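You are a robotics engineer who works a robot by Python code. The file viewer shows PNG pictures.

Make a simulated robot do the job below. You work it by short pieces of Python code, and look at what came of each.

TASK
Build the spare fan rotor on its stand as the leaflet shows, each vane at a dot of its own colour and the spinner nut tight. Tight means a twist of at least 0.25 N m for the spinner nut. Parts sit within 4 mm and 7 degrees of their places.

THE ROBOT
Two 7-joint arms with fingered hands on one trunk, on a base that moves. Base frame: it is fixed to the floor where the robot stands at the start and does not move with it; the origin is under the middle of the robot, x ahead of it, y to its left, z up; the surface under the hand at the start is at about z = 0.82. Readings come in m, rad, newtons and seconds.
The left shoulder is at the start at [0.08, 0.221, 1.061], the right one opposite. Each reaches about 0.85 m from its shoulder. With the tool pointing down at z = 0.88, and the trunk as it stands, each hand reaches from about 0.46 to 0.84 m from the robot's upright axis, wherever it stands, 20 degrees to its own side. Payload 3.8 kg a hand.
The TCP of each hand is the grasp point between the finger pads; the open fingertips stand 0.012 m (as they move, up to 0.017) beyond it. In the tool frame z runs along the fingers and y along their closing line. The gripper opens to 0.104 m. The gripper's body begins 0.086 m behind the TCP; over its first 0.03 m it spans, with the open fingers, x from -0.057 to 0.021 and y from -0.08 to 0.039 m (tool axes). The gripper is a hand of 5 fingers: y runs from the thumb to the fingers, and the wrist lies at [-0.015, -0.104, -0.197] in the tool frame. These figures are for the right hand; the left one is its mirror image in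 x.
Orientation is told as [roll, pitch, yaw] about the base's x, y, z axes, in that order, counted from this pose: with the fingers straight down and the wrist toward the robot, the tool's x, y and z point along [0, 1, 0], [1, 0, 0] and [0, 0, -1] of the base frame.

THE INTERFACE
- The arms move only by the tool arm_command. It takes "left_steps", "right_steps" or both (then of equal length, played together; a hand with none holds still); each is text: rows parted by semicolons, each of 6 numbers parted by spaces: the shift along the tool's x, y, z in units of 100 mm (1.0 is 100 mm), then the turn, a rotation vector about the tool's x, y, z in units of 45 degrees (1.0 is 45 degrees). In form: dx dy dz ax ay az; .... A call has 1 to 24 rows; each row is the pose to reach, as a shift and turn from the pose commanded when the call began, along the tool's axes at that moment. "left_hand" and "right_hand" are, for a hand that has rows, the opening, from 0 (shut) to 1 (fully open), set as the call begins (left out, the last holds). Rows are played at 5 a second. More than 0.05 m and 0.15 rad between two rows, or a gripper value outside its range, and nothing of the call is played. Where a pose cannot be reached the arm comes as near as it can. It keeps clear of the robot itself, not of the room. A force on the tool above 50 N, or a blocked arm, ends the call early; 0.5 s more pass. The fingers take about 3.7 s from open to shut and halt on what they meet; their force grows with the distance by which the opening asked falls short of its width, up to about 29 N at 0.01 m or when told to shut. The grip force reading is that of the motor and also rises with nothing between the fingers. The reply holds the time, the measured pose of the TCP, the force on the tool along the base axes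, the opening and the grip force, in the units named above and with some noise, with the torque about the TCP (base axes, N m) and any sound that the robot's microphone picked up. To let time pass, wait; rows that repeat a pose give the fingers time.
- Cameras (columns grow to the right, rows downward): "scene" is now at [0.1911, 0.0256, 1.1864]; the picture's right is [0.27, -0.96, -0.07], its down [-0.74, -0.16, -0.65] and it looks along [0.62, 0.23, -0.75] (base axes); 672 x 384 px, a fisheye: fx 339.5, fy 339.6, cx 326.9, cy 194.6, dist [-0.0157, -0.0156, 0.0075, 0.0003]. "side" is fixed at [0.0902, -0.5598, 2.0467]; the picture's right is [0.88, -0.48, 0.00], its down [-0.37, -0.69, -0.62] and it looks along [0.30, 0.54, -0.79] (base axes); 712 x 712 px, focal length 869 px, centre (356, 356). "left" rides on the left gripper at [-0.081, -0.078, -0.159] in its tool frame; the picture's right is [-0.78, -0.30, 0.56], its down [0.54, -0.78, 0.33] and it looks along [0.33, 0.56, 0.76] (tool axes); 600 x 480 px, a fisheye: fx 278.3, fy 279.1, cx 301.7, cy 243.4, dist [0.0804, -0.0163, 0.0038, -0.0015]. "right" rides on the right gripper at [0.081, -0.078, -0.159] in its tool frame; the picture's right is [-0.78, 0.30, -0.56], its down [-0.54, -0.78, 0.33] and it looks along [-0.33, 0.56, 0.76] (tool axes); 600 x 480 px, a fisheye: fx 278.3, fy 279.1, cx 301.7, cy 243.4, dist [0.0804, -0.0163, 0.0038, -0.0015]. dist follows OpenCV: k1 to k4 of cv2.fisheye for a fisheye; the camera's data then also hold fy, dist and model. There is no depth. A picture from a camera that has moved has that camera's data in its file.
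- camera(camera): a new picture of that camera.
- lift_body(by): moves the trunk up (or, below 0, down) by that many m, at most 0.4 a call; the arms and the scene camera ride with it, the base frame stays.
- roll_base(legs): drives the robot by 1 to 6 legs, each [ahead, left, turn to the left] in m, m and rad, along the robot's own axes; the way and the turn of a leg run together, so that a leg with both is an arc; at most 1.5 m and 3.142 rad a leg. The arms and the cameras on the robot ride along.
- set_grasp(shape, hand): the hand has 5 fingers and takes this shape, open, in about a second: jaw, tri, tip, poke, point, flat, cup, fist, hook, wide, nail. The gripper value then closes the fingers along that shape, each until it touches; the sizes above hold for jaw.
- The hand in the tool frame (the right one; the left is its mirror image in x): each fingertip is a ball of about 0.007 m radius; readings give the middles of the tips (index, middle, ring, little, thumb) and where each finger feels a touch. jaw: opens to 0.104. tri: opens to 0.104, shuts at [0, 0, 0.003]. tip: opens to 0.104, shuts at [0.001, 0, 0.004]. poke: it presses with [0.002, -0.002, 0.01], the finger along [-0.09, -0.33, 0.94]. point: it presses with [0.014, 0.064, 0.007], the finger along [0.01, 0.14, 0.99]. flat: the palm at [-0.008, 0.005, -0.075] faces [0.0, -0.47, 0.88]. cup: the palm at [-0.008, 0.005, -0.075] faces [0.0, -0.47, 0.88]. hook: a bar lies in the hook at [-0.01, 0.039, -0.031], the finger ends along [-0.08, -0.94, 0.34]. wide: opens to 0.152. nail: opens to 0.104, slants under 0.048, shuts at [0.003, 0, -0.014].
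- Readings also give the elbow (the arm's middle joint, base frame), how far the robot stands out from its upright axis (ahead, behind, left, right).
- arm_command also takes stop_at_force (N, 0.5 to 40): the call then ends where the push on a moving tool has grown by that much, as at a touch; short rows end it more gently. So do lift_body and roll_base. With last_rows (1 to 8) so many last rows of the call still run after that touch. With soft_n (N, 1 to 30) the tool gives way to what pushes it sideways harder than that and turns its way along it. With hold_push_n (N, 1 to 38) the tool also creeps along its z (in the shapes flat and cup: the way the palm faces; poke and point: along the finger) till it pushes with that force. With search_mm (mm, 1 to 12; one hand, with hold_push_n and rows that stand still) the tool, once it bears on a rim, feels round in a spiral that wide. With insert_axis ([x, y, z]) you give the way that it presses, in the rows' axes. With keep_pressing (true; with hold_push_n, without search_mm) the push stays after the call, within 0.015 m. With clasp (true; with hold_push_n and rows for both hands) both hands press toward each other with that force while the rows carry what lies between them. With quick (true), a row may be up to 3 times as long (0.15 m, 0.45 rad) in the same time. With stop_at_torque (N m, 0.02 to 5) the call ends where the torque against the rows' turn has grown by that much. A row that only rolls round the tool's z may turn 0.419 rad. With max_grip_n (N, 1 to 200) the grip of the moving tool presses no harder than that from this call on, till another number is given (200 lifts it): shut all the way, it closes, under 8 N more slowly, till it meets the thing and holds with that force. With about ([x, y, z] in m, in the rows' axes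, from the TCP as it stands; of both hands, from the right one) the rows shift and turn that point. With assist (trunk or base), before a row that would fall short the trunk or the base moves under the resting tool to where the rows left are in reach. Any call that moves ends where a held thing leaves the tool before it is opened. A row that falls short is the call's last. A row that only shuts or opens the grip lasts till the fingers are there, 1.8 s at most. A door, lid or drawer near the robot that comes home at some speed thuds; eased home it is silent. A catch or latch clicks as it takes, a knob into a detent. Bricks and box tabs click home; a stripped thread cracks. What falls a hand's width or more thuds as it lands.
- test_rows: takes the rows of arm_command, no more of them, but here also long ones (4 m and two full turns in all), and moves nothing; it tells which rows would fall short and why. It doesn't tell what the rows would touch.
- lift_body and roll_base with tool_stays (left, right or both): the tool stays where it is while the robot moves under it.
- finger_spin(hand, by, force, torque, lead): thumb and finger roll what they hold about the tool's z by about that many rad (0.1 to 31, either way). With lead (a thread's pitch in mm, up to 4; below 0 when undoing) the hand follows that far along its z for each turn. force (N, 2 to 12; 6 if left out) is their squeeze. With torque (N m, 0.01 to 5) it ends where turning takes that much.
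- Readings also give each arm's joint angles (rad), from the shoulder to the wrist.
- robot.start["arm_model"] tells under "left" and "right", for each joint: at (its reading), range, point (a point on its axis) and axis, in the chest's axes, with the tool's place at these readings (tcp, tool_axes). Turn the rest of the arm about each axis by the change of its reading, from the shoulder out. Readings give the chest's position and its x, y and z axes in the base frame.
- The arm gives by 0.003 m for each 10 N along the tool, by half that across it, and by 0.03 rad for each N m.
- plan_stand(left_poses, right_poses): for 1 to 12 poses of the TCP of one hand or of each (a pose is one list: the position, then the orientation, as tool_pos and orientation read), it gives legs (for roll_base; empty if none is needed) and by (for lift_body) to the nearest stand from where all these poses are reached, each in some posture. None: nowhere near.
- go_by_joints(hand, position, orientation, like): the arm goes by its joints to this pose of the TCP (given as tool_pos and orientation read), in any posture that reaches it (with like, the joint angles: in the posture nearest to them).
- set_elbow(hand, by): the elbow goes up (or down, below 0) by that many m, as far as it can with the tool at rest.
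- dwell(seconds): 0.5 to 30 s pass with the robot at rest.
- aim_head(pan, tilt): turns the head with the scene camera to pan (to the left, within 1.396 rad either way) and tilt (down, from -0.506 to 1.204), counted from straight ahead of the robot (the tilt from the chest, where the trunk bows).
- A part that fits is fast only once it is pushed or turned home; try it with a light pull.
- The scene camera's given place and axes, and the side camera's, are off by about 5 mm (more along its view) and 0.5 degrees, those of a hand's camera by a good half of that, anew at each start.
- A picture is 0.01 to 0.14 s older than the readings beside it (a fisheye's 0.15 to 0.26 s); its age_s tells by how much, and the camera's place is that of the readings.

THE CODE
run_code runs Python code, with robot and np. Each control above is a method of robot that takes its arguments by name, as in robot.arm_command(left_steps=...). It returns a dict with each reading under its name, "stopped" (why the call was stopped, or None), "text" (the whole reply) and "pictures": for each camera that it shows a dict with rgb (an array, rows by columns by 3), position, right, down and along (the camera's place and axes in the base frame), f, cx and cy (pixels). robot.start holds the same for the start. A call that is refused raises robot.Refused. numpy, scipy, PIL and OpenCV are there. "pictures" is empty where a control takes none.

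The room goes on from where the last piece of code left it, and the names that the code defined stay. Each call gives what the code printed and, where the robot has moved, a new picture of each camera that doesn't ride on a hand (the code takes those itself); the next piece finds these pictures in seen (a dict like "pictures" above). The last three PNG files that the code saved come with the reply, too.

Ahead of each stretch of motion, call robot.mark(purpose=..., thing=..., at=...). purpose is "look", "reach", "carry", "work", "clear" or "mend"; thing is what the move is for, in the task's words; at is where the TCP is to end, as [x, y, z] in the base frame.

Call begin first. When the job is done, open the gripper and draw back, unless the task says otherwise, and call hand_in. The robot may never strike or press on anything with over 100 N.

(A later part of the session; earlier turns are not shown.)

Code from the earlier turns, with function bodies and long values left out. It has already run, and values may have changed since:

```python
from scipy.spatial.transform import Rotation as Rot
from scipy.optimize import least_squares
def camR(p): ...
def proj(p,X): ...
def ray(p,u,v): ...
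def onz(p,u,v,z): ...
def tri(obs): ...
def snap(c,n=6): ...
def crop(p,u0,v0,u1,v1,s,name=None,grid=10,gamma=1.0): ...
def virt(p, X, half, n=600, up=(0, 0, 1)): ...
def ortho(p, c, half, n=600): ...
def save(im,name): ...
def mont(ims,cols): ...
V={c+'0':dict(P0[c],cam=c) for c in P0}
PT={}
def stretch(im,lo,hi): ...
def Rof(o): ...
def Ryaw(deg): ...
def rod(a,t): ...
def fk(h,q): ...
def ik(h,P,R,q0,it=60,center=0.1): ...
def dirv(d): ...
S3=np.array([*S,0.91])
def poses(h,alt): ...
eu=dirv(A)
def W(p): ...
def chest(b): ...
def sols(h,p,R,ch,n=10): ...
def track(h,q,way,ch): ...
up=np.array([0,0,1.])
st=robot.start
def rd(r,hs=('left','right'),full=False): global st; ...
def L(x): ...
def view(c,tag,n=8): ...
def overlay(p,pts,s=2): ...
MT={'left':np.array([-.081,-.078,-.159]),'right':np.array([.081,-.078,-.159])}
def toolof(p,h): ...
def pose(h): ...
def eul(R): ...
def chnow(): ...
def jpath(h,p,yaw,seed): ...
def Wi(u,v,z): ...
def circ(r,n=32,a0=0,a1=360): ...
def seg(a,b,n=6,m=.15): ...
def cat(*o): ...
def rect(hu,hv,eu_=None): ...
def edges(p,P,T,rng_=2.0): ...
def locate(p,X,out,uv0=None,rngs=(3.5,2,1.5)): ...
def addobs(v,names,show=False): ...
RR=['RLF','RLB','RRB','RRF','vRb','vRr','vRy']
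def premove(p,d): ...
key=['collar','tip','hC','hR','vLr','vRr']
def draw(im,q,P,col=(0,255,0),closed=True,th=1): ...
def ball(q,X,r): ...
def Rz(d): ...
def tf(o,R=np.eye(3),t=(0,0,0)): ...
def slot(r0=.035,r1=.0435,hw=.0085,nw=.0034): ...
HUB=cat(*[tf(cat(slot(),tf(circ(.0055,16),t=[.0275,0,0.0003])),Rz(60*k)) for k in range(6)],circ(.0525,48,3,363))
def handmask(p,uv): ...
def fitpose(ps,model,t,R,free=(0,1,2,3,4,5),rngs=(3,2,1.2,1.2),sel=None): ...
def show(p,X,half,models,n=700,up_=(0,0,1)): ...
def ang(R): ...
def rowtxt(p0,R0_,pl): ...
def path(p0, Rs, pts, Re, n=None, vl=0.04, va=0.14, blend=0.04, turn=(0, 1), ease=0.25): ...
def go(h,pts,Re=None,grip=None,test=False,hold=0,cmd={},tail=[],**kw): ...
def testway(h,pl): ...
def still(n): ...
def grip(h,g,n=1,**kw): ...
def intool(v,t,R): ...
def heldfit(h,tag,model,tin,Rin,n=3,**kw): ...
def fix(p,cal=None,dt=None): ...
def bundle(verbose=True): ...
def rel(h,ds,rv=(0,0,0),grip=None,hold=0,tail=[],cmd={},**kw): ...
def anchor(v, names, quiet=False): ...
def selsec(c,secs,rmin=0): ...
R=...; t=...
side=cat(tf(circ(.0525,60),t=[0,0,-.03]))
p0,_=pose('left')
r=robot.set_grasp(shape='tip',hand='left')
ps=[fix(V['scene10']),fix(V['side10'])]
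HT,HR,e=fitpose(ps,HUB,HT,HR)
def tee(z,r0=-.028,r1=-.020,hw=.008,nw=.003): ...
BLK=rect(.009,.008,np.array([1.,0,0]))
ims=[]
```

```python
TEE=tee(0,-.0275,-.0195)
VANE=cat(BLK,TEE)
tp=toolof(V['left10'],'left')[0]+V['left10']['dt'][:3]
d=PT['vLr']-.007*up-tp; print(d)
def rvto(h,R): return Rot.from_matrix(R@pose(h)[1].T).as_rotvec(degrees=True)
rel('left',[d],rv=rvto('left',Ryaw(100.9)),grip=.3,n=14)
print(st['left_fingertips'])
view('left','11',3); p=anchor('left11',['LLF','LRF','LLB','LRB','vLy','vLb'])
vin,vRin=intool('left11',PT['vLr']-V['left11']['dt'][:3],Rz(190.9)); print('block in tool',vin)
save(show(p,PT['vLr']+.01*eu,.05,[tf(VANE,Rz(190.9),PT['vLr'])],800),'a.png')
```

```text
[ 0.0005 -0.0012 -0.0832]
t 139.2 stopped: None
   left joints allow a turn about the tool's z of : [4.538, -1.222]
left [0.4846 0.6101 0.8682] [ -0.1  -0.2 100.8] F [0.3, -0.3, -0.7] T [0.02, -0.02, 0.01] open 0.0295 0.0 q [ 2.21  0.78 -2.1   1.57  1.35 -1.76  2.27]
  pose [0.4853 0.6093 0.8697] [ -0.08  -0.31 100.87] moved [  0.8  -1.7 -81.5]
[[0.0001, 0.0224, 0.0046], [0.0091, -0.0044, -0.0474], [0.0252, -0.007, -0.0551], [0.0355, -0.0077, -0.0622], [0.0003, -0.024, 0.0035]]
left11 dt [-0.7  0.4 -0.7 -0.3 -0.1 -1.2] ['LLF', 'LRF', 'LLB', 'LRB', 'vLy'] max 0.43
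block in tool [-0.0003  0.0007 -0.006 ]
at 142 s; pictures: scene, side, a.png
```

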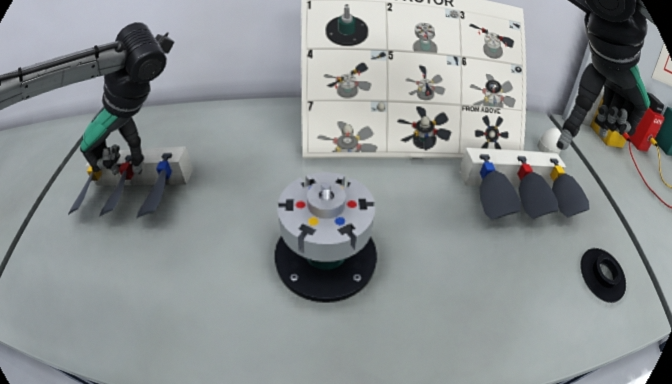

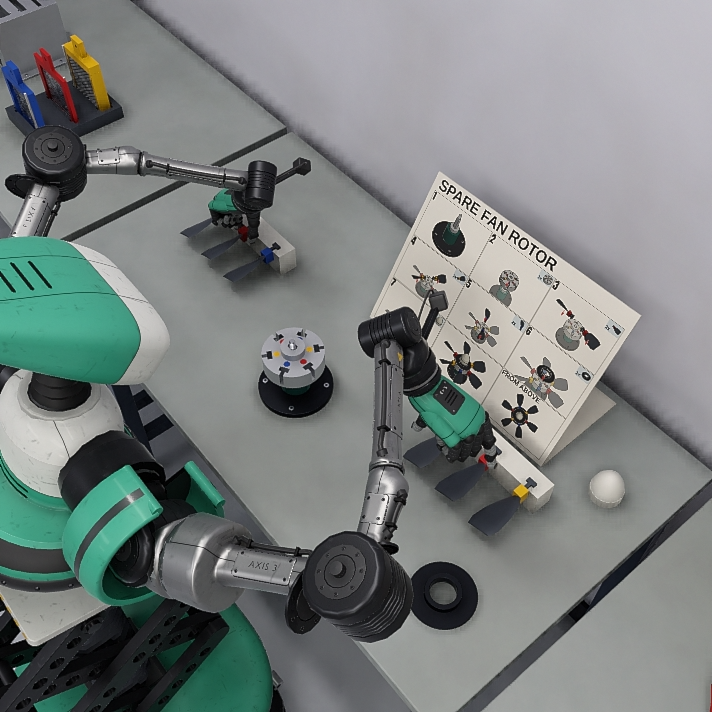

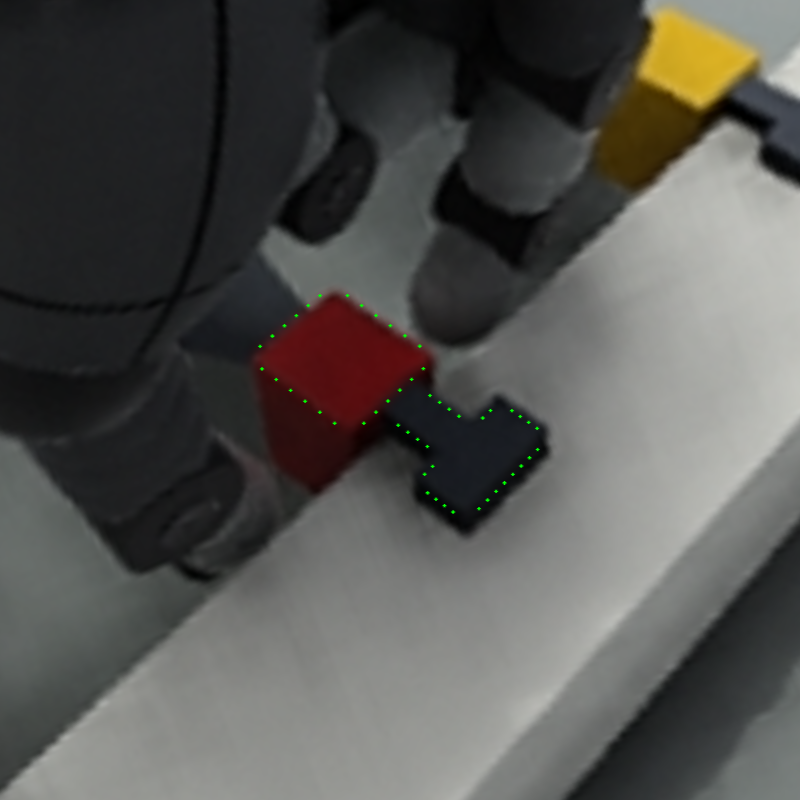

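```python
grip('left',0,4,max_grip_n=22)
view('left','12',2)
robot.mark(purpose='carry',thing='red vane',at=L(HT+.0628*dirv(101.5)-.005*up))
rel('left',[.035*up],n=6,cmd=dict(stop_at_force=10))
print(st['left_fingertips'])
p=view('left','13',4); tp,tR=toolof(V['left13'],'left'); ps=view('scene','13',3); pd=view('side','13',3)
t=tp+tR@vin; R=tR@vRin
ms=[tf(VANE,R,t),tf(tf(VANE,t=[0,0,-.022]),R,t)]
def gam(p,g=.6): q=dict(p); q['rgb']=(255*(p['rgb']/255.)**g).astype(np.uint8); return q
save(mont([show(gam(fix(V['left12'])),PT['vLr']+.01*eu,.04,[],700),show(gam(p),t+.01*eu,.04,ms,700),show(ps,t,.09,ms,700),show(pd,t,.09,ms,700)],2),'a.png')
```

```text
t 145.8 stopped: None
   left_mean force : [-0.39, 0.8, 0.09]
   left_touch : [[-0.0015, 0.0079, 0.0056], None, None, None, [0.0001, -0.0084, 0.0032]]
   right_mean force : [0.03, -0.07, 0.03]
   left joints allow a turn about the tool's z of : [4.538, -1.222]
left [0.4849 0.6122 0.8685] [ -0.1   0.2 100.8] F [-0.9, 0.4, 0.1] T [0.04, 0.02, 0.01] open 0.0066 22.2 q [ 2.21  0.78 -2.09  1.57  1.36 -1.76  2.26]
  tips [[-0.0015, 0.0113, 0.005], [0.0092, -0.0024, -0.0564], [0.0253, -0.0056, -0.0645], [0.0358, -0.0075, -0.0693], [0.0004, -0.0129, 0.0026]]
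t 149.7 stopped: None
   left_touch : [[-0.0012, 0.0069, 0.0033], None, None, None, [0.0002, -0.0095, 0.0031]]
   left joints allow a turn about the tool's z of : [4.014, -1.222]
left [0.4842 0.6116 0.9039] [ -0.1   0.2 100.8] F [0.4, -0.6, 0.4] T [0.01, -0.02, 0.0] open 0.0066 22.4 q [ 2.26  0.79 -2.06  1.56  1.38 -1.82  2.22]
  pose [0.4852 0.6108 0.9043] [ -0.04   0.16 100.89] moved [ 0.2  0.6 35.8]
[[-0.0015, 0.0113, 0.005], [0.0083, -0.0017, -0.0584], [0.0257, -0.0048, -0.0651], [0.0375, -0.006, -0.0706], [-0.0006, -0.0136, 0.0028]]
at 156 s; pictures: scene, side, a.png
```

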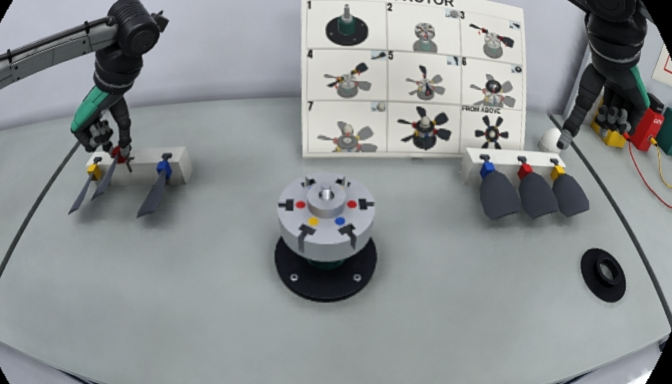

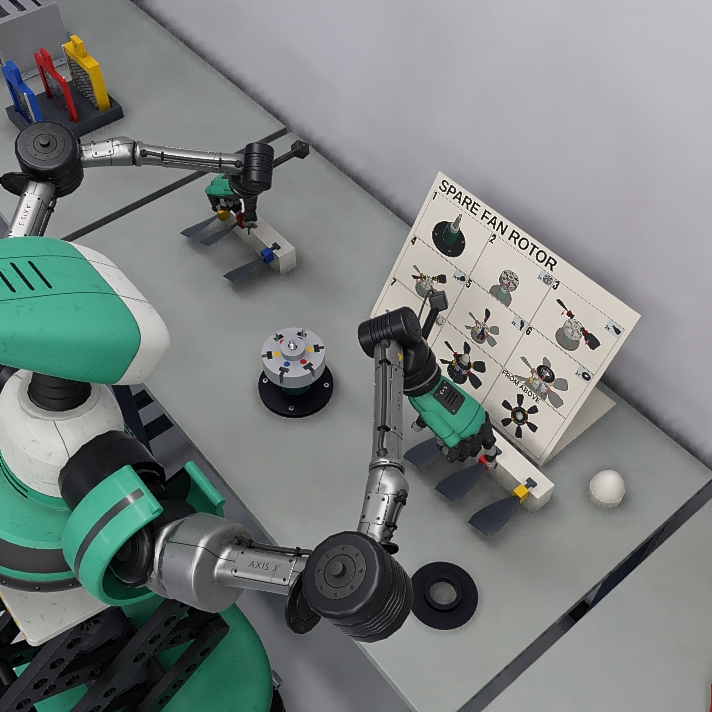

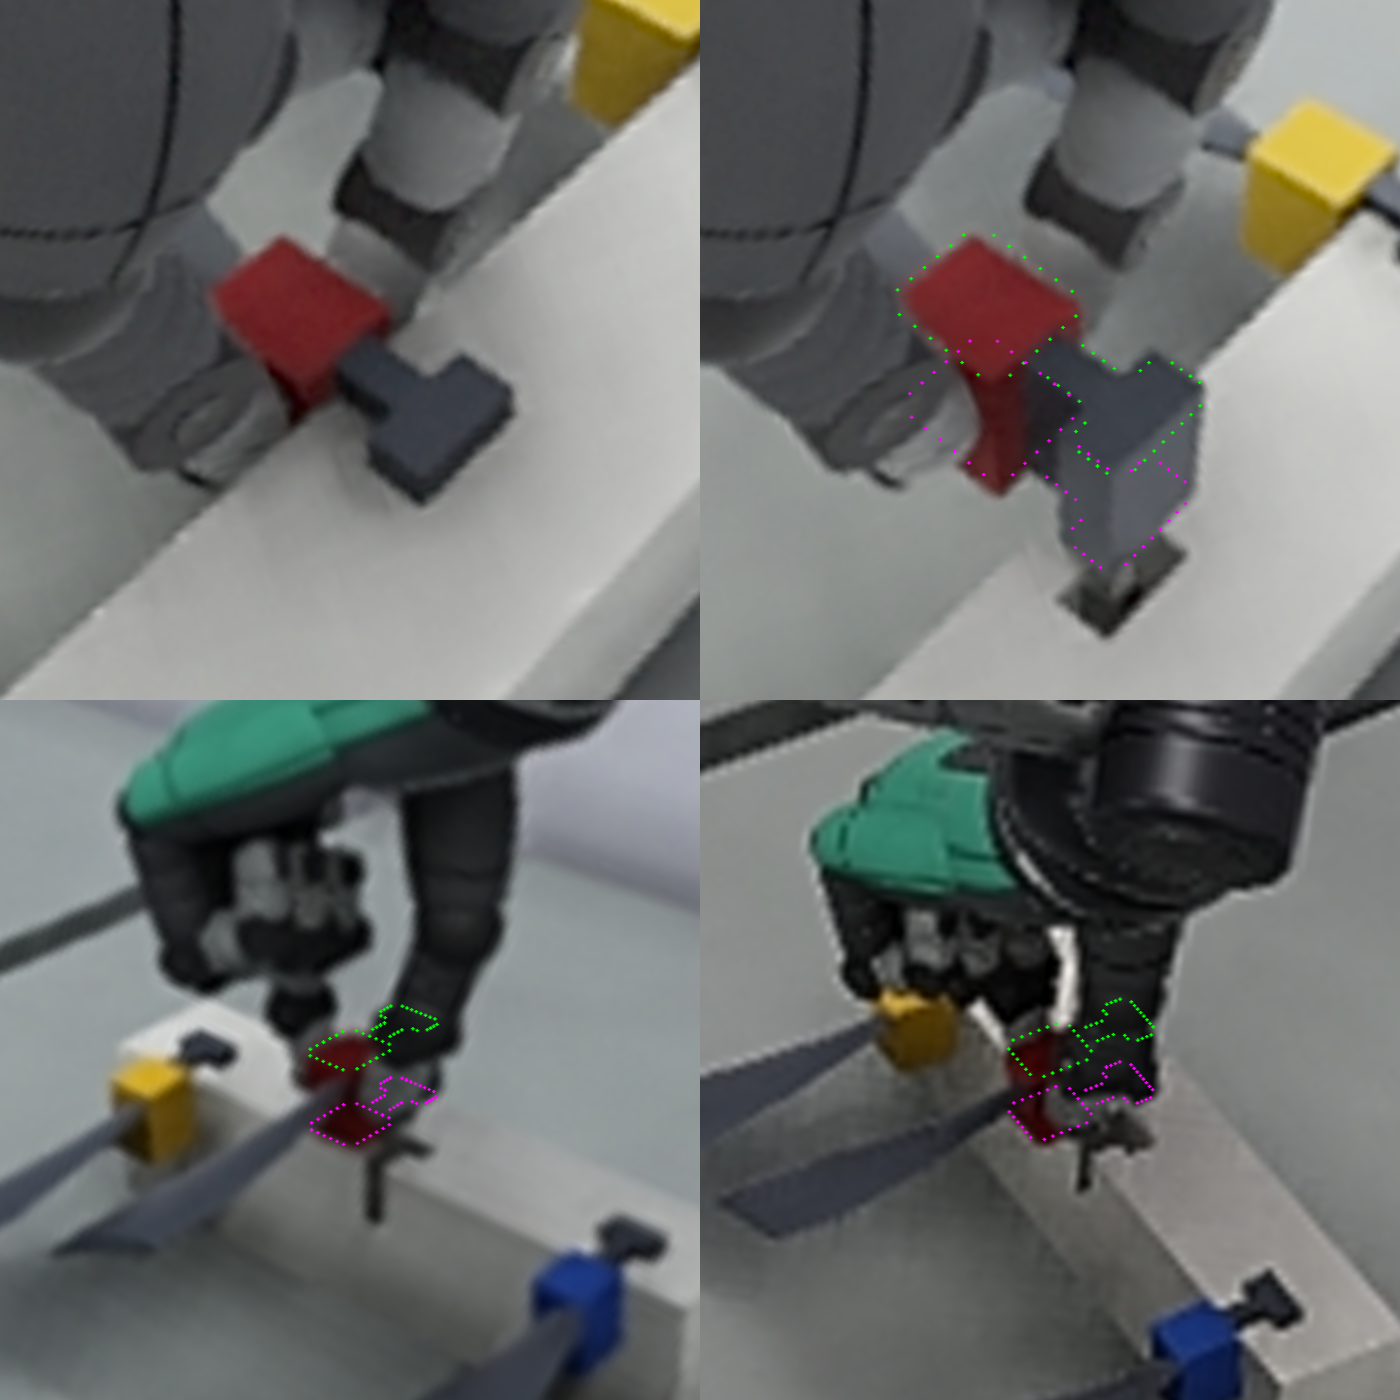

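```python
RB=.0628
def vmodel(sg):
    # edges that the hand camera sees; sg=+1 where the thumb is on the vane's +y side
    r0,r1,hw,nw,H=-.0275,-.0195,.008,.003,.022
    return cat(seg([.009,-.008,0],[.009,.008,0]),seg([.009,-sg*.008,0],[-.009,-sg*.008,0]),seg([.009,sg*.008,0],[-.009,sg*.008,0]),seg([-.009,-.008,0],[-.009,.008,0]),
      TEE,seg([r0,hw,0],[r0,hw,-H+.004]),seg([r0,-hw,0],[r0,-hw,-H+.004]),seg([r1,sg*hw,0],[r1,sg*hw,-H+.004]))
VM={'left':vmodel(1),'right':vmodel(-1)}
def fitprior(ps,model,t,R,sig,Rax=np.eye(3),rngs=(3,2,1.3,1.3),sel=None,piv=np.zeros(3)):
    x=np.zeros(6); t=np.array(t,float); c=t+R@piv
    def po(x):
        Q=Rot.from_rotvec(Rax@x[3:]).as_matrix(); return c+Q@(t-c)+Rax@x[:3],Q@R
    for rg in rngs:
        a,b=po(x); P,T=tf(model,b,a); E=[edges(p,P,T,rg) for p in ps]
        def f(x):
            a,b=po(x); Q=tf(model,b,a)[0]
            return np.concatenate([((proj(p,Q)-e[0])*e[1]).sum(1)*np.minimum(e[2]/12,1)*e[3]*(1 if sel is None else sel(p,P)) for p,e in zip(ps,E)])
        for k in range(4):
            w=1/np.sqrt(1+(f(x)/(.35*rg))**2); s=least_squares(lambda x:np.r_[f(x)*w/.5,x/sig],x,x_scale=.001); x=s.x
    r=f(x); return (*po(x),float(np.median(np.abs(r[r!=0]))))
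def vanefit(v,tin,Rin):
    h=V[v]['cam']; p=fix(V[v]); tp,tR=toolof(V[v],h); dt=V[v].get('dt',np.zeros(6)); Q=Rot.from_rotvec(dt[3:]).as_matrix()
    tp=V[v]['position']+dt[:3]+Q@(tp-V[v]['position']); tR=Q@tR
    t,R,e=fitprior([gam(p)],VM[h],tp+tR@tin,tR@Rin,np.array([.001,.0015,.0003,.02,.03,.03]),tR,piv=np.array([0,0,-.01]))
    a,b=tR.T@(t-tp),tR.T@R; print(v,'vane',t,ang(R),round(e,2),'in tool',a,'turned',Rot.from_matrix(b@Rin.T).as_rotvec(degrees=True).round(2)); return t,R,a,b,tp,tR
for v in ['left11','left12','left13']: o=vanefit(v,vin,vRin)
vin,vRin=o[2:4]
def toolfor(az,tin,Rin,dz):
    Rv=Rz(az); tR=Rv@Rin.T; return HT+RB*dirv(az)+dz*up-tR@tin,tR
tp,tR=toolfor(102,vin,vRin,.030); print(tp,eul(tR))
p0,_=pose('left')
go('left',[np.r_[p0[:2],.975],tp+.025*up+.01*dirv(102),tp],tR,n=20,blend=.05,turn=(.1,.92))
view('left','14',4); view('scene','14',3)
o=vanefit('left14',vin,vRin)
save(overlay(fix(V['left14']),PT),'b.png')
save(show(gam(fix(V['left14'])),HT+.04*dirv(102),.06,[tf(VM['left'],o[1],o[0]),tf(HUB,Rz(102),HT)],1000),'a.png')
```

```text
left11 vane [0.4846 0.6102 0.8747] [   0.35    3.24 -168.53] 0.2 in tool [-0.0001  0.0005 -0.0058] turned [ 0.31 -3.24 -0.65]
left12 vane [0.4852 0.6101 0.8743] [   0.98    3.6  -168.27] 0.18 in tool [-0.0002 -0.0002 -0.0058] turned [ 0.56 -3.61 -0.8 ]
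left13 vane [0.4849 0.6105 0.9099] [   2.37    3.81 -168.71] 0.2 in tool [ 0.0003 -0.0003 -0.0057] turned [ 1.89 -3.86 -0.31]
[0.4099 0.3236 0.947 ] [ 3.7975 -2.1811 11.5957]
t 163.2 stopped: None
   left_touch : [[-0.0009, 0.0064, 0.004], None, None, None, [0.0, -0.0088, 0.0027]]
   left joints allow a turn about the tool's z of : [4.189, -2.094]
left [0.4086 0.3243 0.9458] [ 4.  -2.2 11.6] F [0.3, 0.0, -0.7] T [-0.01, 0.0, 0.0] open 0.0065 22.0 q [ 2.41  0.7  -1.83  2.3   1.3  -1.44  1.6 ]
  pose [0.4101 0.3242 0.9451] [ 3.88 -2.28 11.54] err [ 0.3  0.6 -1.9]
left14 vane [0.4098 0.3242 0.9508] [  1.3    0.86 100.02] 0.18 in tool [ 0.0003 -0.0001 -0.0055] turned [ 1.29 -1.    2.01]
at 168 s; pictures: scene, side, b.png, a.png
```

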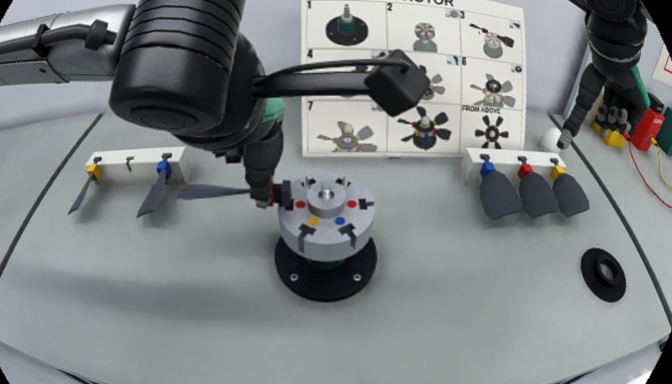

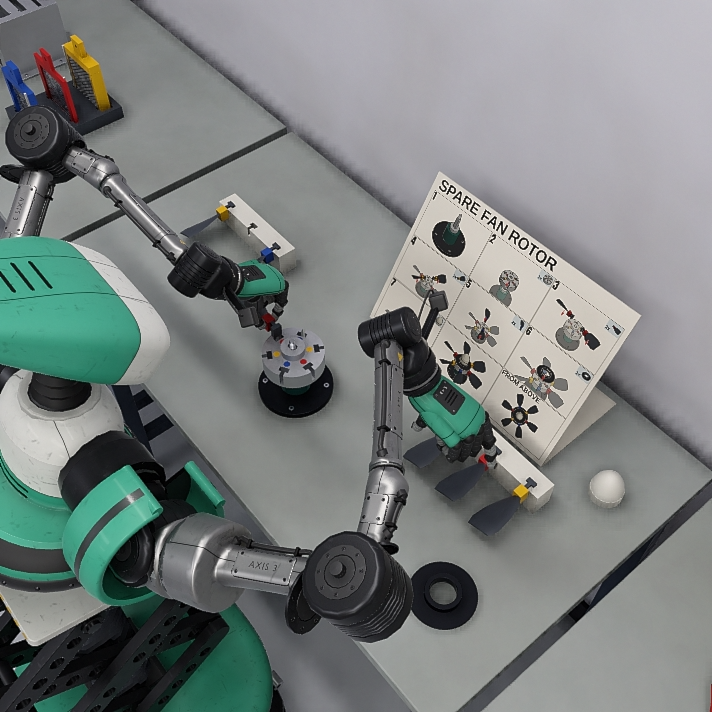

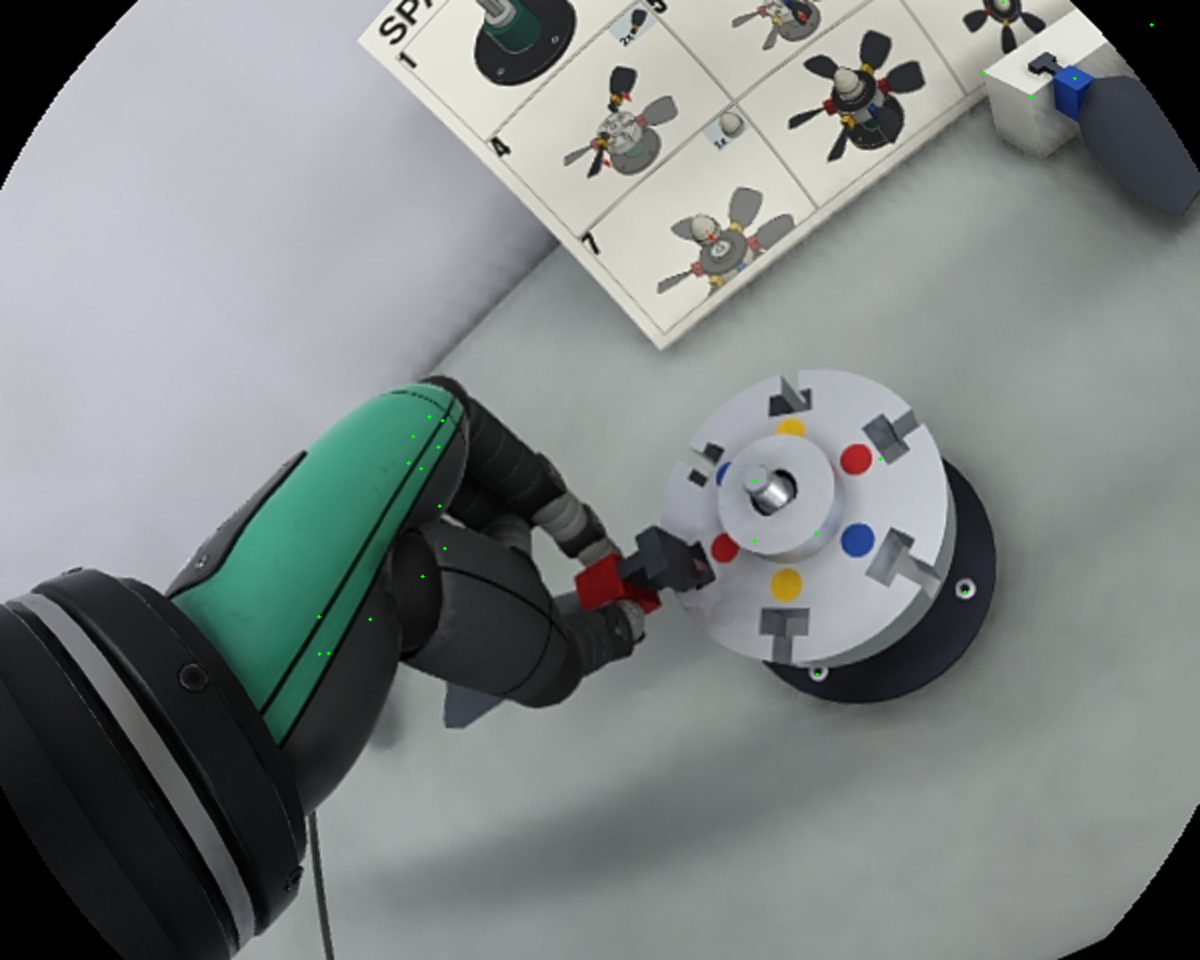

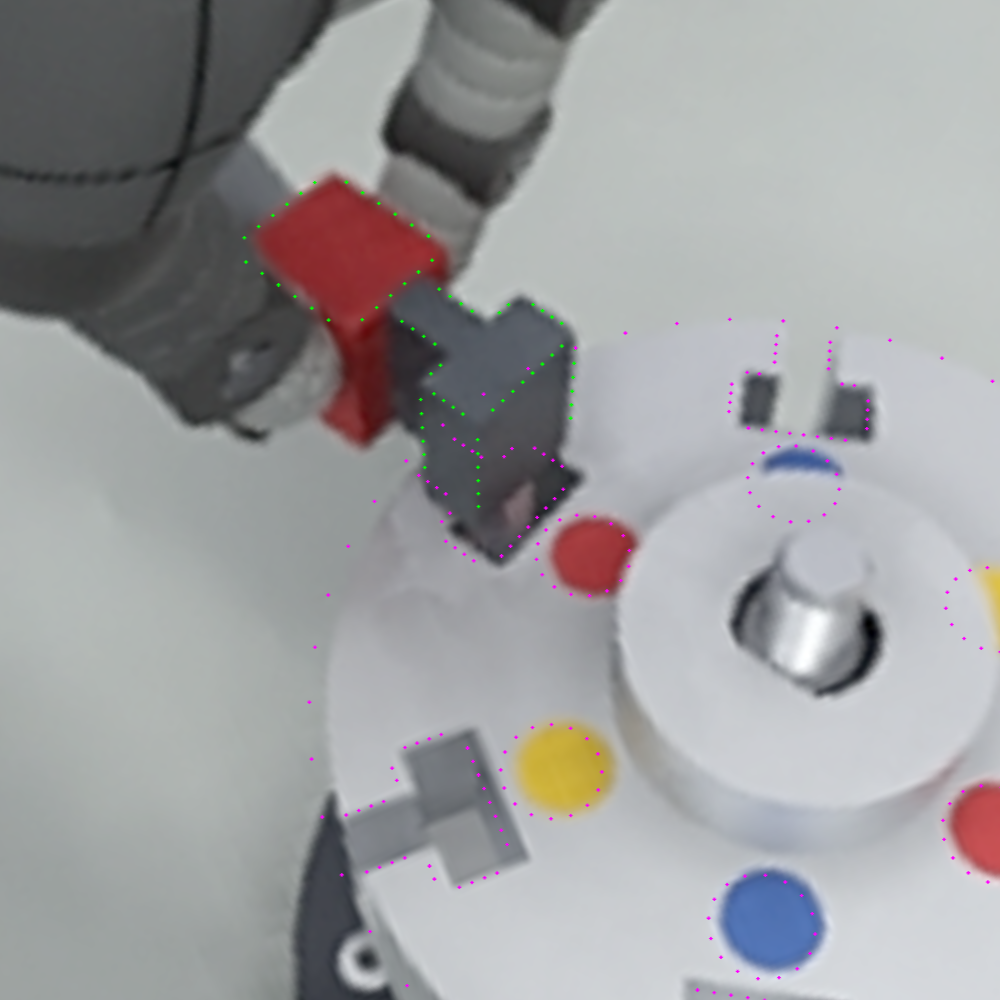

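```python
def hubsel(c,az,w=45):
    def f(p,P):
        a=np.degrees(np.arctan2(P[:,1]-c[1],P[:,0]-c[0])); m=np.abs((a-az+180)%360-180)>w
        d=p['position']-P; Q=P+d*(.014/d[:,2:3])  # hidden behind the boss?
        m&=np.hypot(*(Q-c)[:,:2].T)>.0215
        r=np.hypot(*(P-c)[:,:2].T)
        for f_ in FILLED: m&=~((np.abs((a-f_+180)%360-180)<22)&(r>.0335))
        return m
    return f
FILLED=[]
p=anchor('left14',['sA','sB','RLB','RLF','vRb'])
t,R,e=fitprior([p],HUB,HT,Rz(102),np.array([.002,.002,.002,.01,.01,.03]),sel=hubsel(HT,102,25),rngs=(4,3,2,1.2,1.2)); print('hub',t,ang(R),e)
ps=anchor('scene14',['sA','sB','LRB','LRF','vLb']+RR)
t2,R2,e=fitprior([ps],HUB,HT,Rz(102),np.array([.002,.002,.0003,.01,.01,.03]),sel=hubsel(HT,102,25)); print('hub scene',t2,ang(R2),e)
o=vanefit('left14',vin,vRin)
full=cat(VANE,tf(VANE,t=[0,0,-.022]),seg([0,0,-.011],[.11,0,-.011],30,0))
save(mont([show(gam(ps),HT+.08*dirv(102)+.015*up,.09,[tf(full,o[1],o[0]),tf(HUB,R,t)],1400)[400:1000],show(gam(ps),HT+.08*dirv(102)+.015*up,.09,[],1400)[400:1000]],1),'a.png')
save(show(gam(p),HT+.02*dirv(102),.08,[tf(VM['left'],o[1],o[0]),tf(HUB,R,t)],1200),'b.png')
q=fix(V['left7']); save(mont([show(gam(q),PT['vRb']-.04*eu-.01*up,.08,[tf(full,Rz(190.9),PT['vRb'])],700),show(gam(fix(V['side3'])),PT['vLr']-.04*eu-.01*up,.08,[tf(full,Rz(190.9),PT['vLr'])],700)],2),'c.png')
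```

```text
left14 dt [-1.4  0.5  0.   0.1  0.1 -0.2] ['sB', 'RLB', 'RLF', 'vRb'] max 0.07
hub [0.4233 0.2627 0.9202] [ -0.05   0.01 101.91] 0.17064903922667476
scene14 dt [ 0.3 -0.1 -0.2  0.   0.  -0.1] ['sA', 'sB', 'LRB', 'LRF', 'vLb', 'RLF', 'RLB', 'RRB', 'RRF', 'vRb', 'vRr', 'vRy'] max 0.33
hub scene [0.4228 0.2621 0.9224] [  0.54  -0.35 102.03] 0.28519708177176767
left14 vane [0.4085 0.3247 0.9509] [ 1.26  0.9  99.96] 0.18 in tool [ 0.0003 -0.0001 -0.0056] turned [ 1.24 -1.05  2.06]
at 168 s; pictures: a.png, b.png, c.png
```

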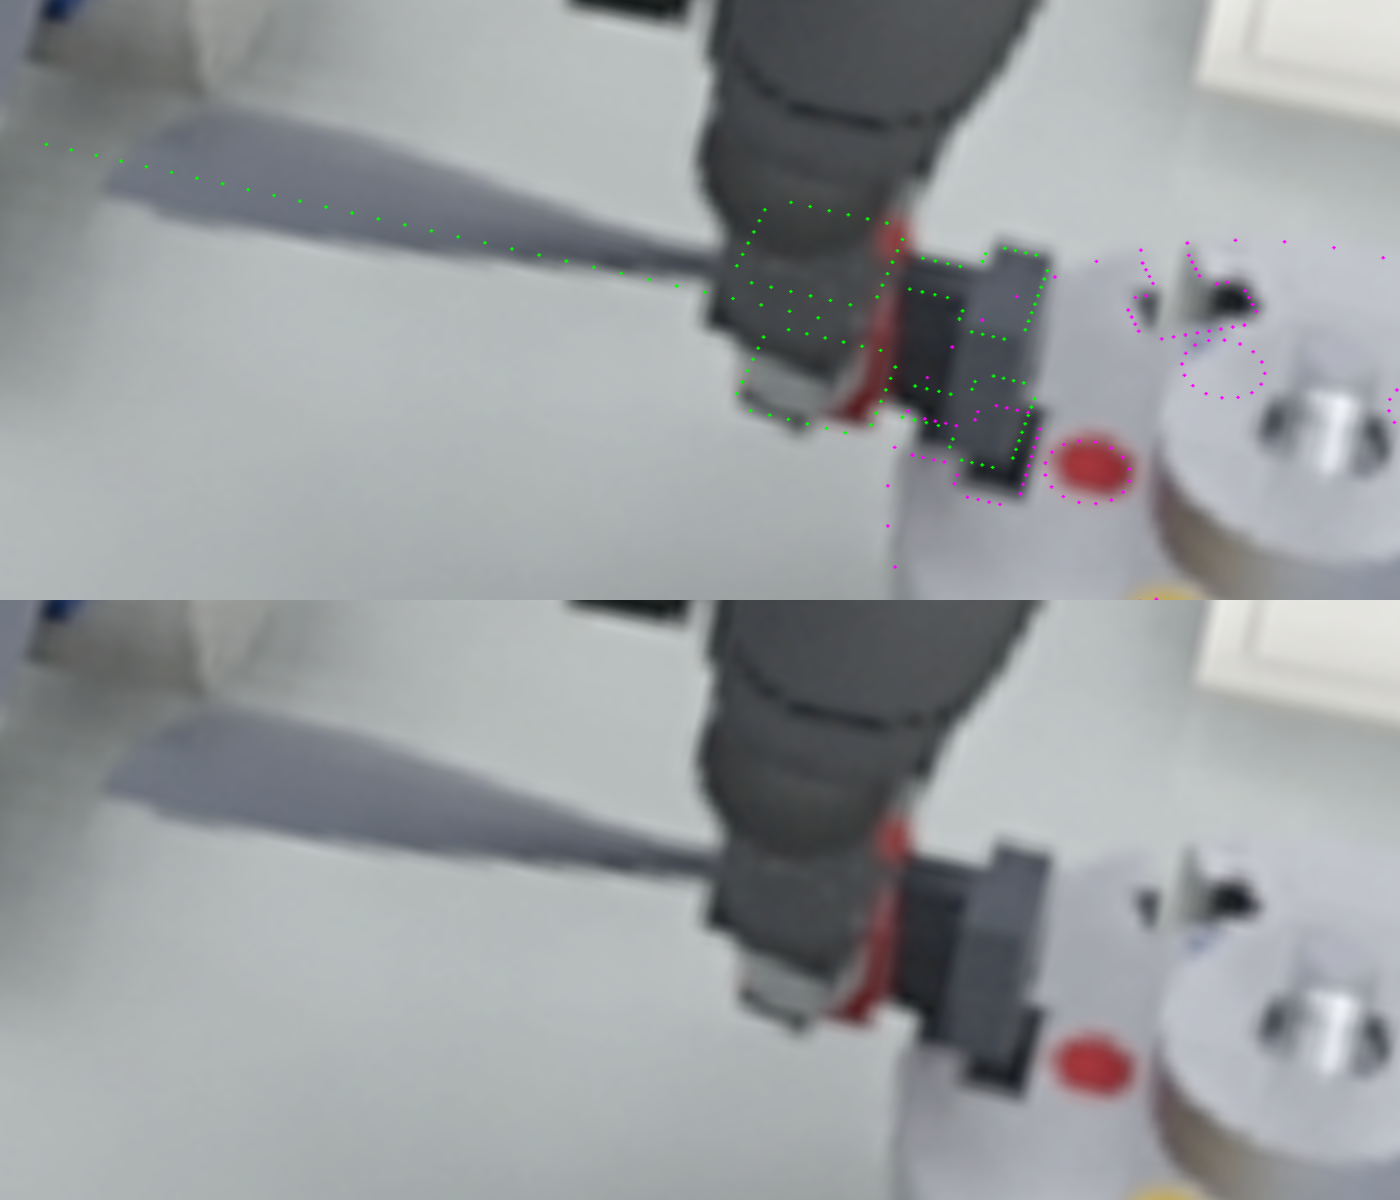

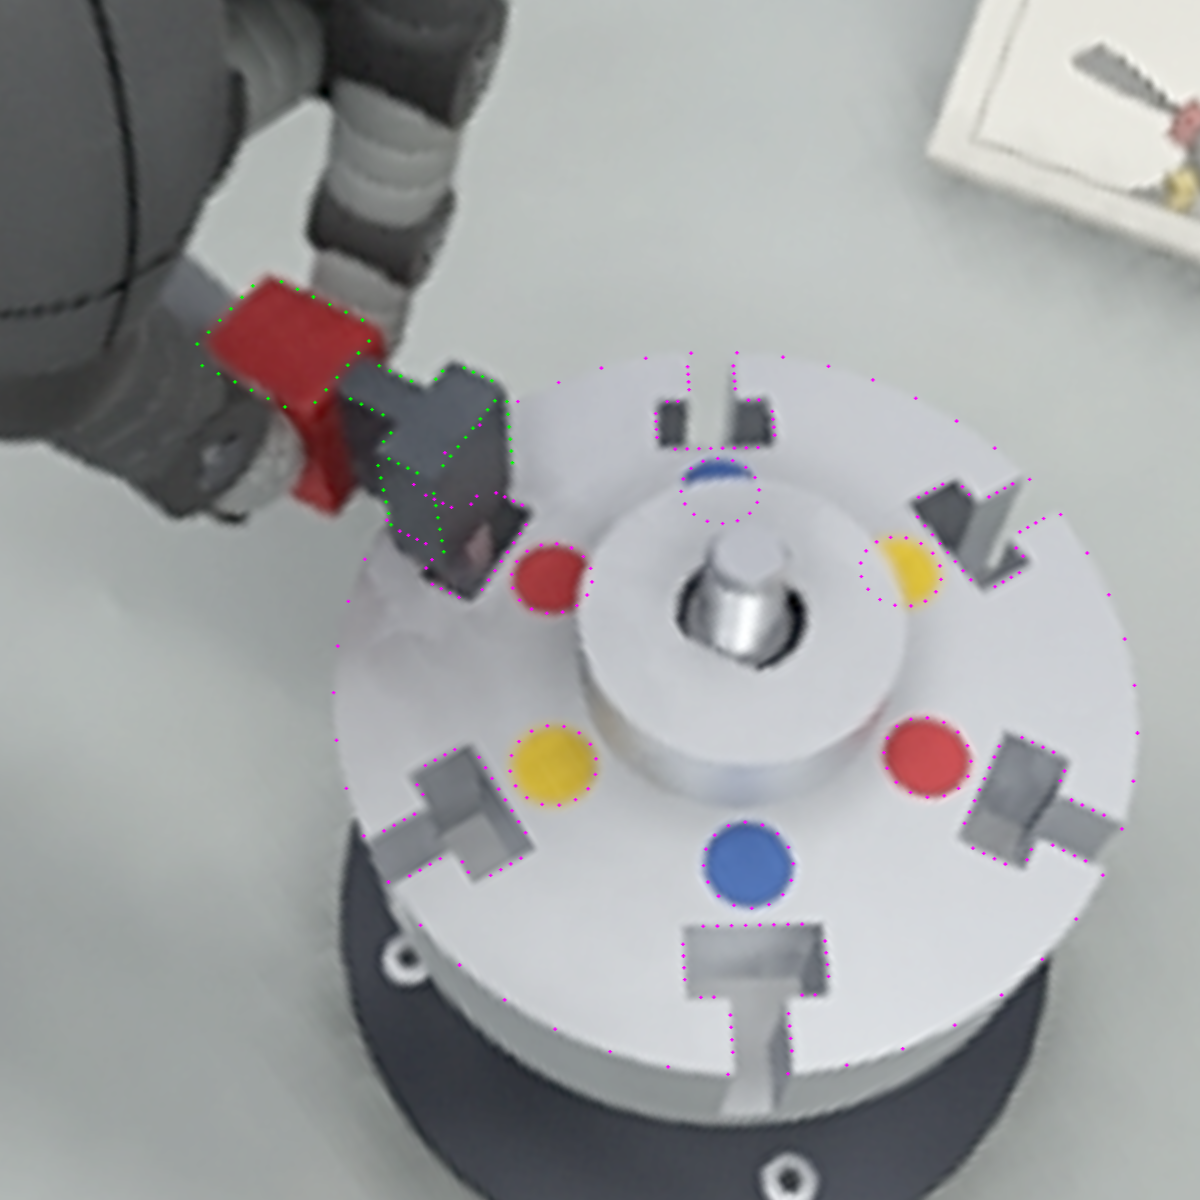

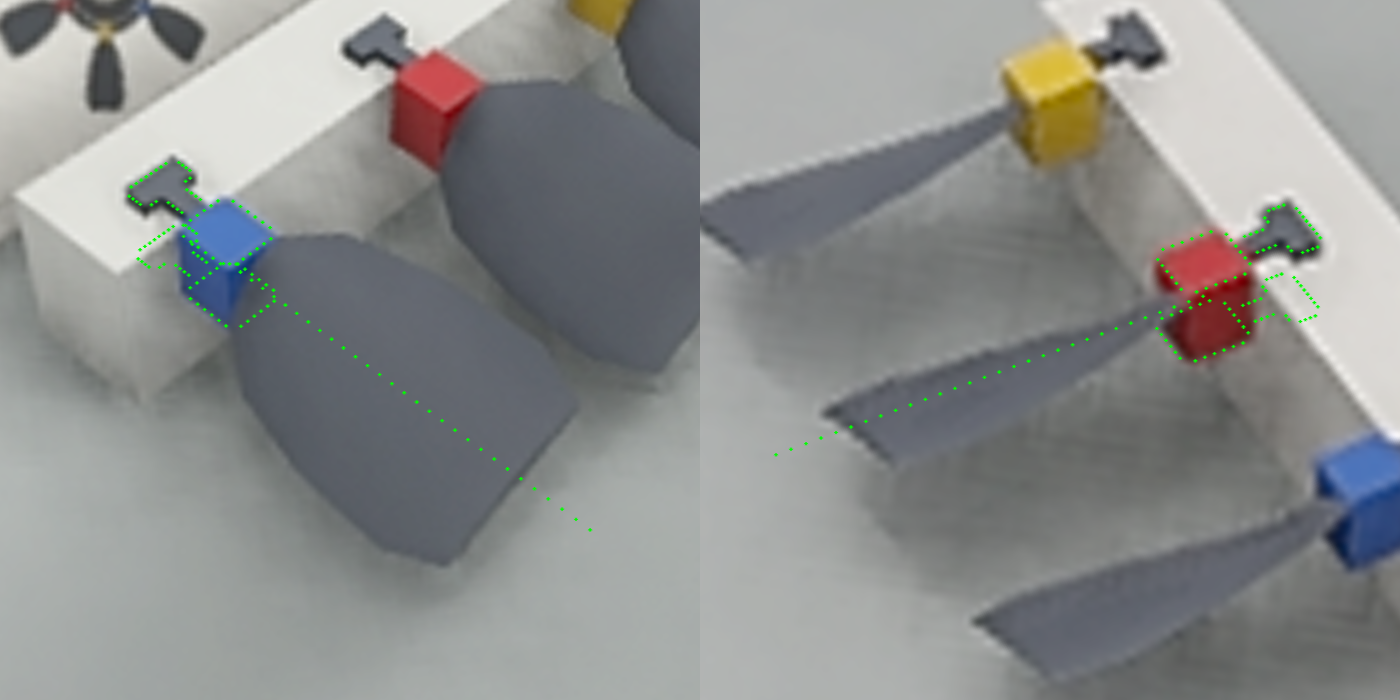

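```python
BOX=[([-.009,-.008,-.022],[.009,.008,0]),([-.0195,-.003,-.022],[-.009,.003,0]),([-.0275,-.008,-.022],[-.0195,.008,0])]
vert=[seg([x,y,0],[x,y,-.019],6) for x,ys in [(-.0275,.008),(-.0195,.008),(-.009,.008),(-.009,.003)] for y in (ys,-ys)]
VFULL=cat(BLK,TEE,*vert,seg([-.009,.008,-.022],[.009,.008,-.022]),seg([-.009,-.008,-.022],[.009,-.008,-.022]),seg([-.009,.008,-.022],[-.009,.003,-.022],2,.3),seg([-.009,-.008,-.022],[-.009,-.003,-.022],2,.3))
CAPS=[([0,-.013,.003],[0,-.020,-.008],.0075),([0,-.023,-.012],[0,-.030,-.035],.0115),([0,-.032,-.045],[0,-.04,-.10],.018),([0,.012,.004],[0,.018,-.008],.005),([0,.022,-.012],[0,.04,-.06],.009),([0,-.02,-.11],[0,-.104,-.197],.045)]
def vissel(t,R,tp,tR):
    def f(p,P):
        d=p['position']-P; d/=np.linalg.norm(d,axis=1)[:,None]
        s=np.r_[np.arange(.001,.04,.0005),np.arange(.04,.15,.003)]; Q=P[:,None]+s[None,:,None]*d[:,None]
        Ql=(Q-t)@R; hid=np.zeros(len(P),bool)
        for lo,hi in BOX: hid|=((Ql>np.array(lo)+1e-4)&(Ql<np.array(hi)-1e-4)).all(2).any(1)
        Qt=(Q-tp)@tR
        for a,b,r in CAPS:
            a=np.array(a);b=np.array(b); u=np.clip((Qt-a)@(b-a)/((b-a)@(b-a)),0,1); hid|=(np.linalg.norm(Qt-a-u[...,None]*(b-a),axis=2)<r).any(1)
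        return ~hid
    return f
def truetool(v):
    tp,tR=toolof(V[v],V[v]['cam']); dt=V[v].get('dt',np.zeros(6)); Q=Rot.from_rotvec(dt[3:]).as_matrix()
    return V[v]['position']+dt[:3]+Q@(tp-V[v]['position']),Q@tR
HT=np.array([0.4225,0.2622,0.9224]); HA=101.95
def hubanchor(v,az,w=25):
    hand=V[v]['cam'] in MT; V[v]['dt']=np.zeros(6); p=fix(V[v])
    t,R,e=fitprior([p],HUB,HT,Rz(HA),np.array([.002,.002,.002 if hand else .0003,.003,.003,.03]),sel=hubsel(HT,az,w),rngs=(5,4,3,2,1.2,1.2) if hand else (2,1.2,1.2))
    V[v]['dt']=np.r_[HT-t,0,0,0]; print(v,'dt',((HT-t)*1000).round(1),'hub',ang(R),round(e,2)); return fix(V[v]),float(ang(R)[2])
def measure(h,tag,k,tin,Rin,usescene=True):
    global HA
    p,HA=hubanchor(h+tag,HA+60*k); az=HA+60*k; ps,_=hubanchor('scene'+tag,az)
    tp,tR=truetool(h+tag); t0,R0_=tp+tR@tin,tR@Rin; sel=vissel(t0,R0_,tp,tR); out=[]
    for views in [[gam(p)],[gam(p),gam(ps)]]:
        t,R,e=fitprior(views,VFULL,t0,R0_,np.array([.001,.0015,.0005,.03,.03,.03]),tR,piv=np.array([0,0,-.01]),sel=sel)
        foot=Rz(az).T@(t+R@[-.0235,0,-.022]-HT)-[.03925,0,0]
        print(len(views),'views: foot offset (radial, tangential, up) mm',(foot*1000).round(2),'angles',ang(Rz(az).T@R),round(e,2),'in tool',tR.T@(t-tp)); out.append((t,R))
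    t,R=out[1 if usescene else 0]; ims=[]
    for q in (p,ps):
        P,T=tf(VFULL,R,t); m=sel(q,P); ims.append(show(gam(q),HT+.045*dirv(az)+.012*up,.04,[(P[m],T[m]),tf(slot(),Rz(az),HT)],750))
    save(mont(ims,2),'a.png'); return t,R,tp,tR,az
m=measure('left','14',0,o[2],o[3])
```

```text
left14 dt [-2.1  0.   2.2] hub [ -0.03   0.   101.93] 0.17
scene14 dt [-0.5 -0.1  0.3] hub [  0.2   -0.08 101.97] 0.27
1 views: foot offset (radial, tangential, up) mm [0.54 2.78 8.81] angles [ 1.08  1.54 -2.58] 0.18 in tool [ 0.0003  0.0002 -0.0051]
2 views: foot offset (radial, tangential, up) mm [0.8  2.39 8.48] angles [ 0.21  1.03 -2.52] 0.2 in tool [ 0.0004  0.0002 -0.005 ]
at 168 s; pictures: a.png
```

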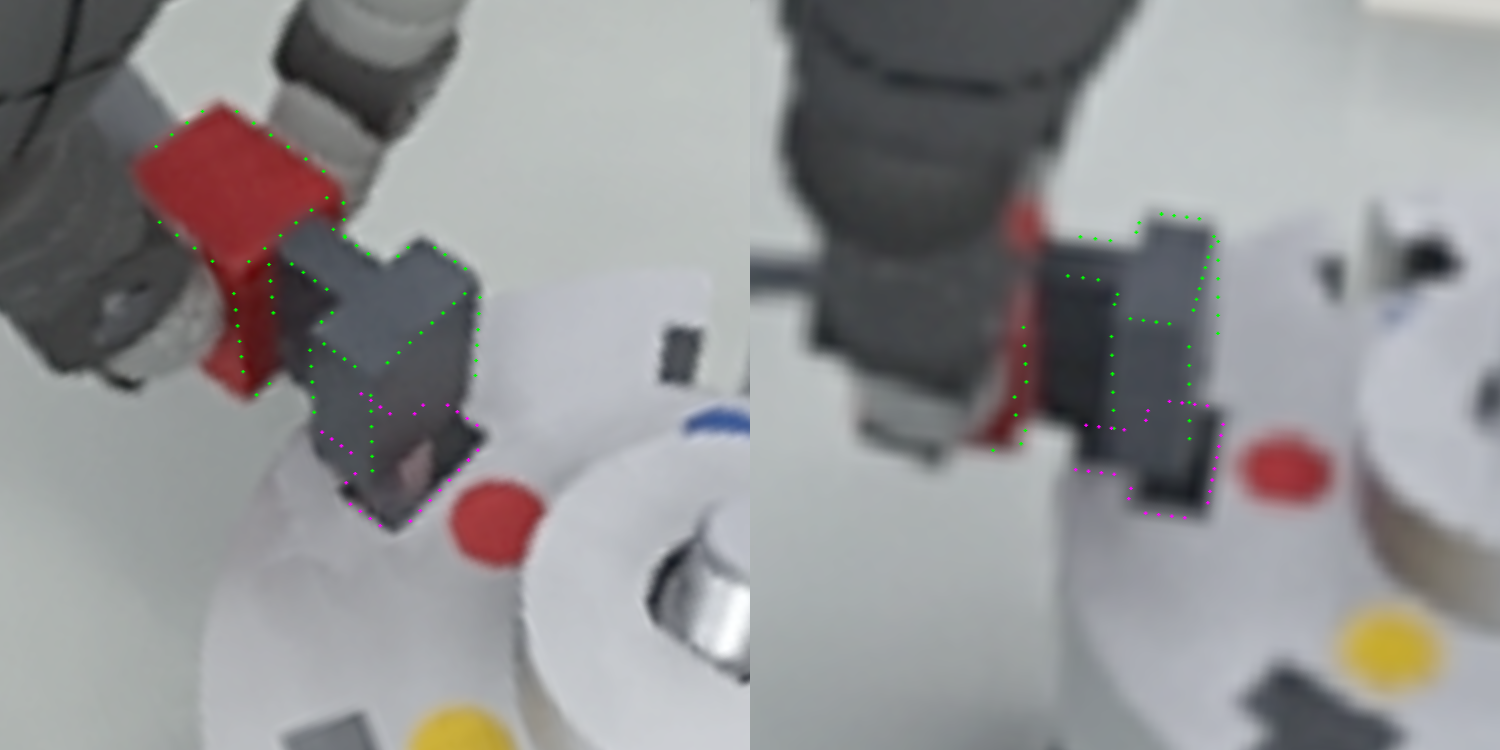

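```python
FOOT=np.array([-.0235,0,-.022])
def corr(m,hgt,gain=.8):
    t,R,tp,tR,az=m; rv=Rot.from_matrix(Rz(az)@R.T).as_rotvec()*gain; Q=Rot.from_rotvec(rv).as_matrix()
    f=t+R@FOOT; ft=HT+.03925*dirv(az)+hgt*up
    return ft+Q@(tp-f)-tp,np.degrees(rv)
def inh(m): return m[3].T@(m[0]-m[2]),m[3].T@m[1]
d,rv=corr(m,.003); print(d,rv)
rel('left',[d],rv=rv,n=3)
view('left','15',4); view('scene','15',3)
m=measure('left','15',0,*inh(m))
```

```text
[ 0.0017 -0.0007 -0.0051] [ 0.8428 -0.0094  2.0139]
t 171.0 stopped: None
   left_touch : [[-0.001, 0.0077, 0.0042], None, None, None, [-0.0004, -0.0085, 0.0028]]
   left joints allow a turn about the tool's z of : [4.189, -2.094]
left [0.4121 0.3225 0.9399] [ 4.7 -2.2 13.6] F [-0.2, -0.6, -0.4] T [-0.02, -0.01, 0.03] open 0.0065 22.0 q [ 2.4   0.66 -1.84  2.28  1.3  -1.47  1.64]
  pose [0.4115 0.3228 0.9414] [ 4.69 -2.39 13.66] moved [ 1.4 -1.6 -3.8]
left15 dt [-1.7  0.4  1.3] hub [ -0.13   0.01 102.04] 0.17
scene15 dt [-0.5 -0.1  0.4] hub [  0.21  -0.07 101.98] 0.28
1 views: foot offset (radial, tangential, up) mm [-1.83 -0.4   3.77] angles [-0.45  1.55 -0.31] 0.24 in tool [-0.0004  0.0002 -0.0048]
2 views: foot offset (radial, tangential, up) mm [-1.53 -0.38  4.  ] angles [-0.29  1.6   0.31] 0.36 in tool [-0.0001 -0.     -0.005 ]
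at 176 s; pictures: scene, side, a.png
```

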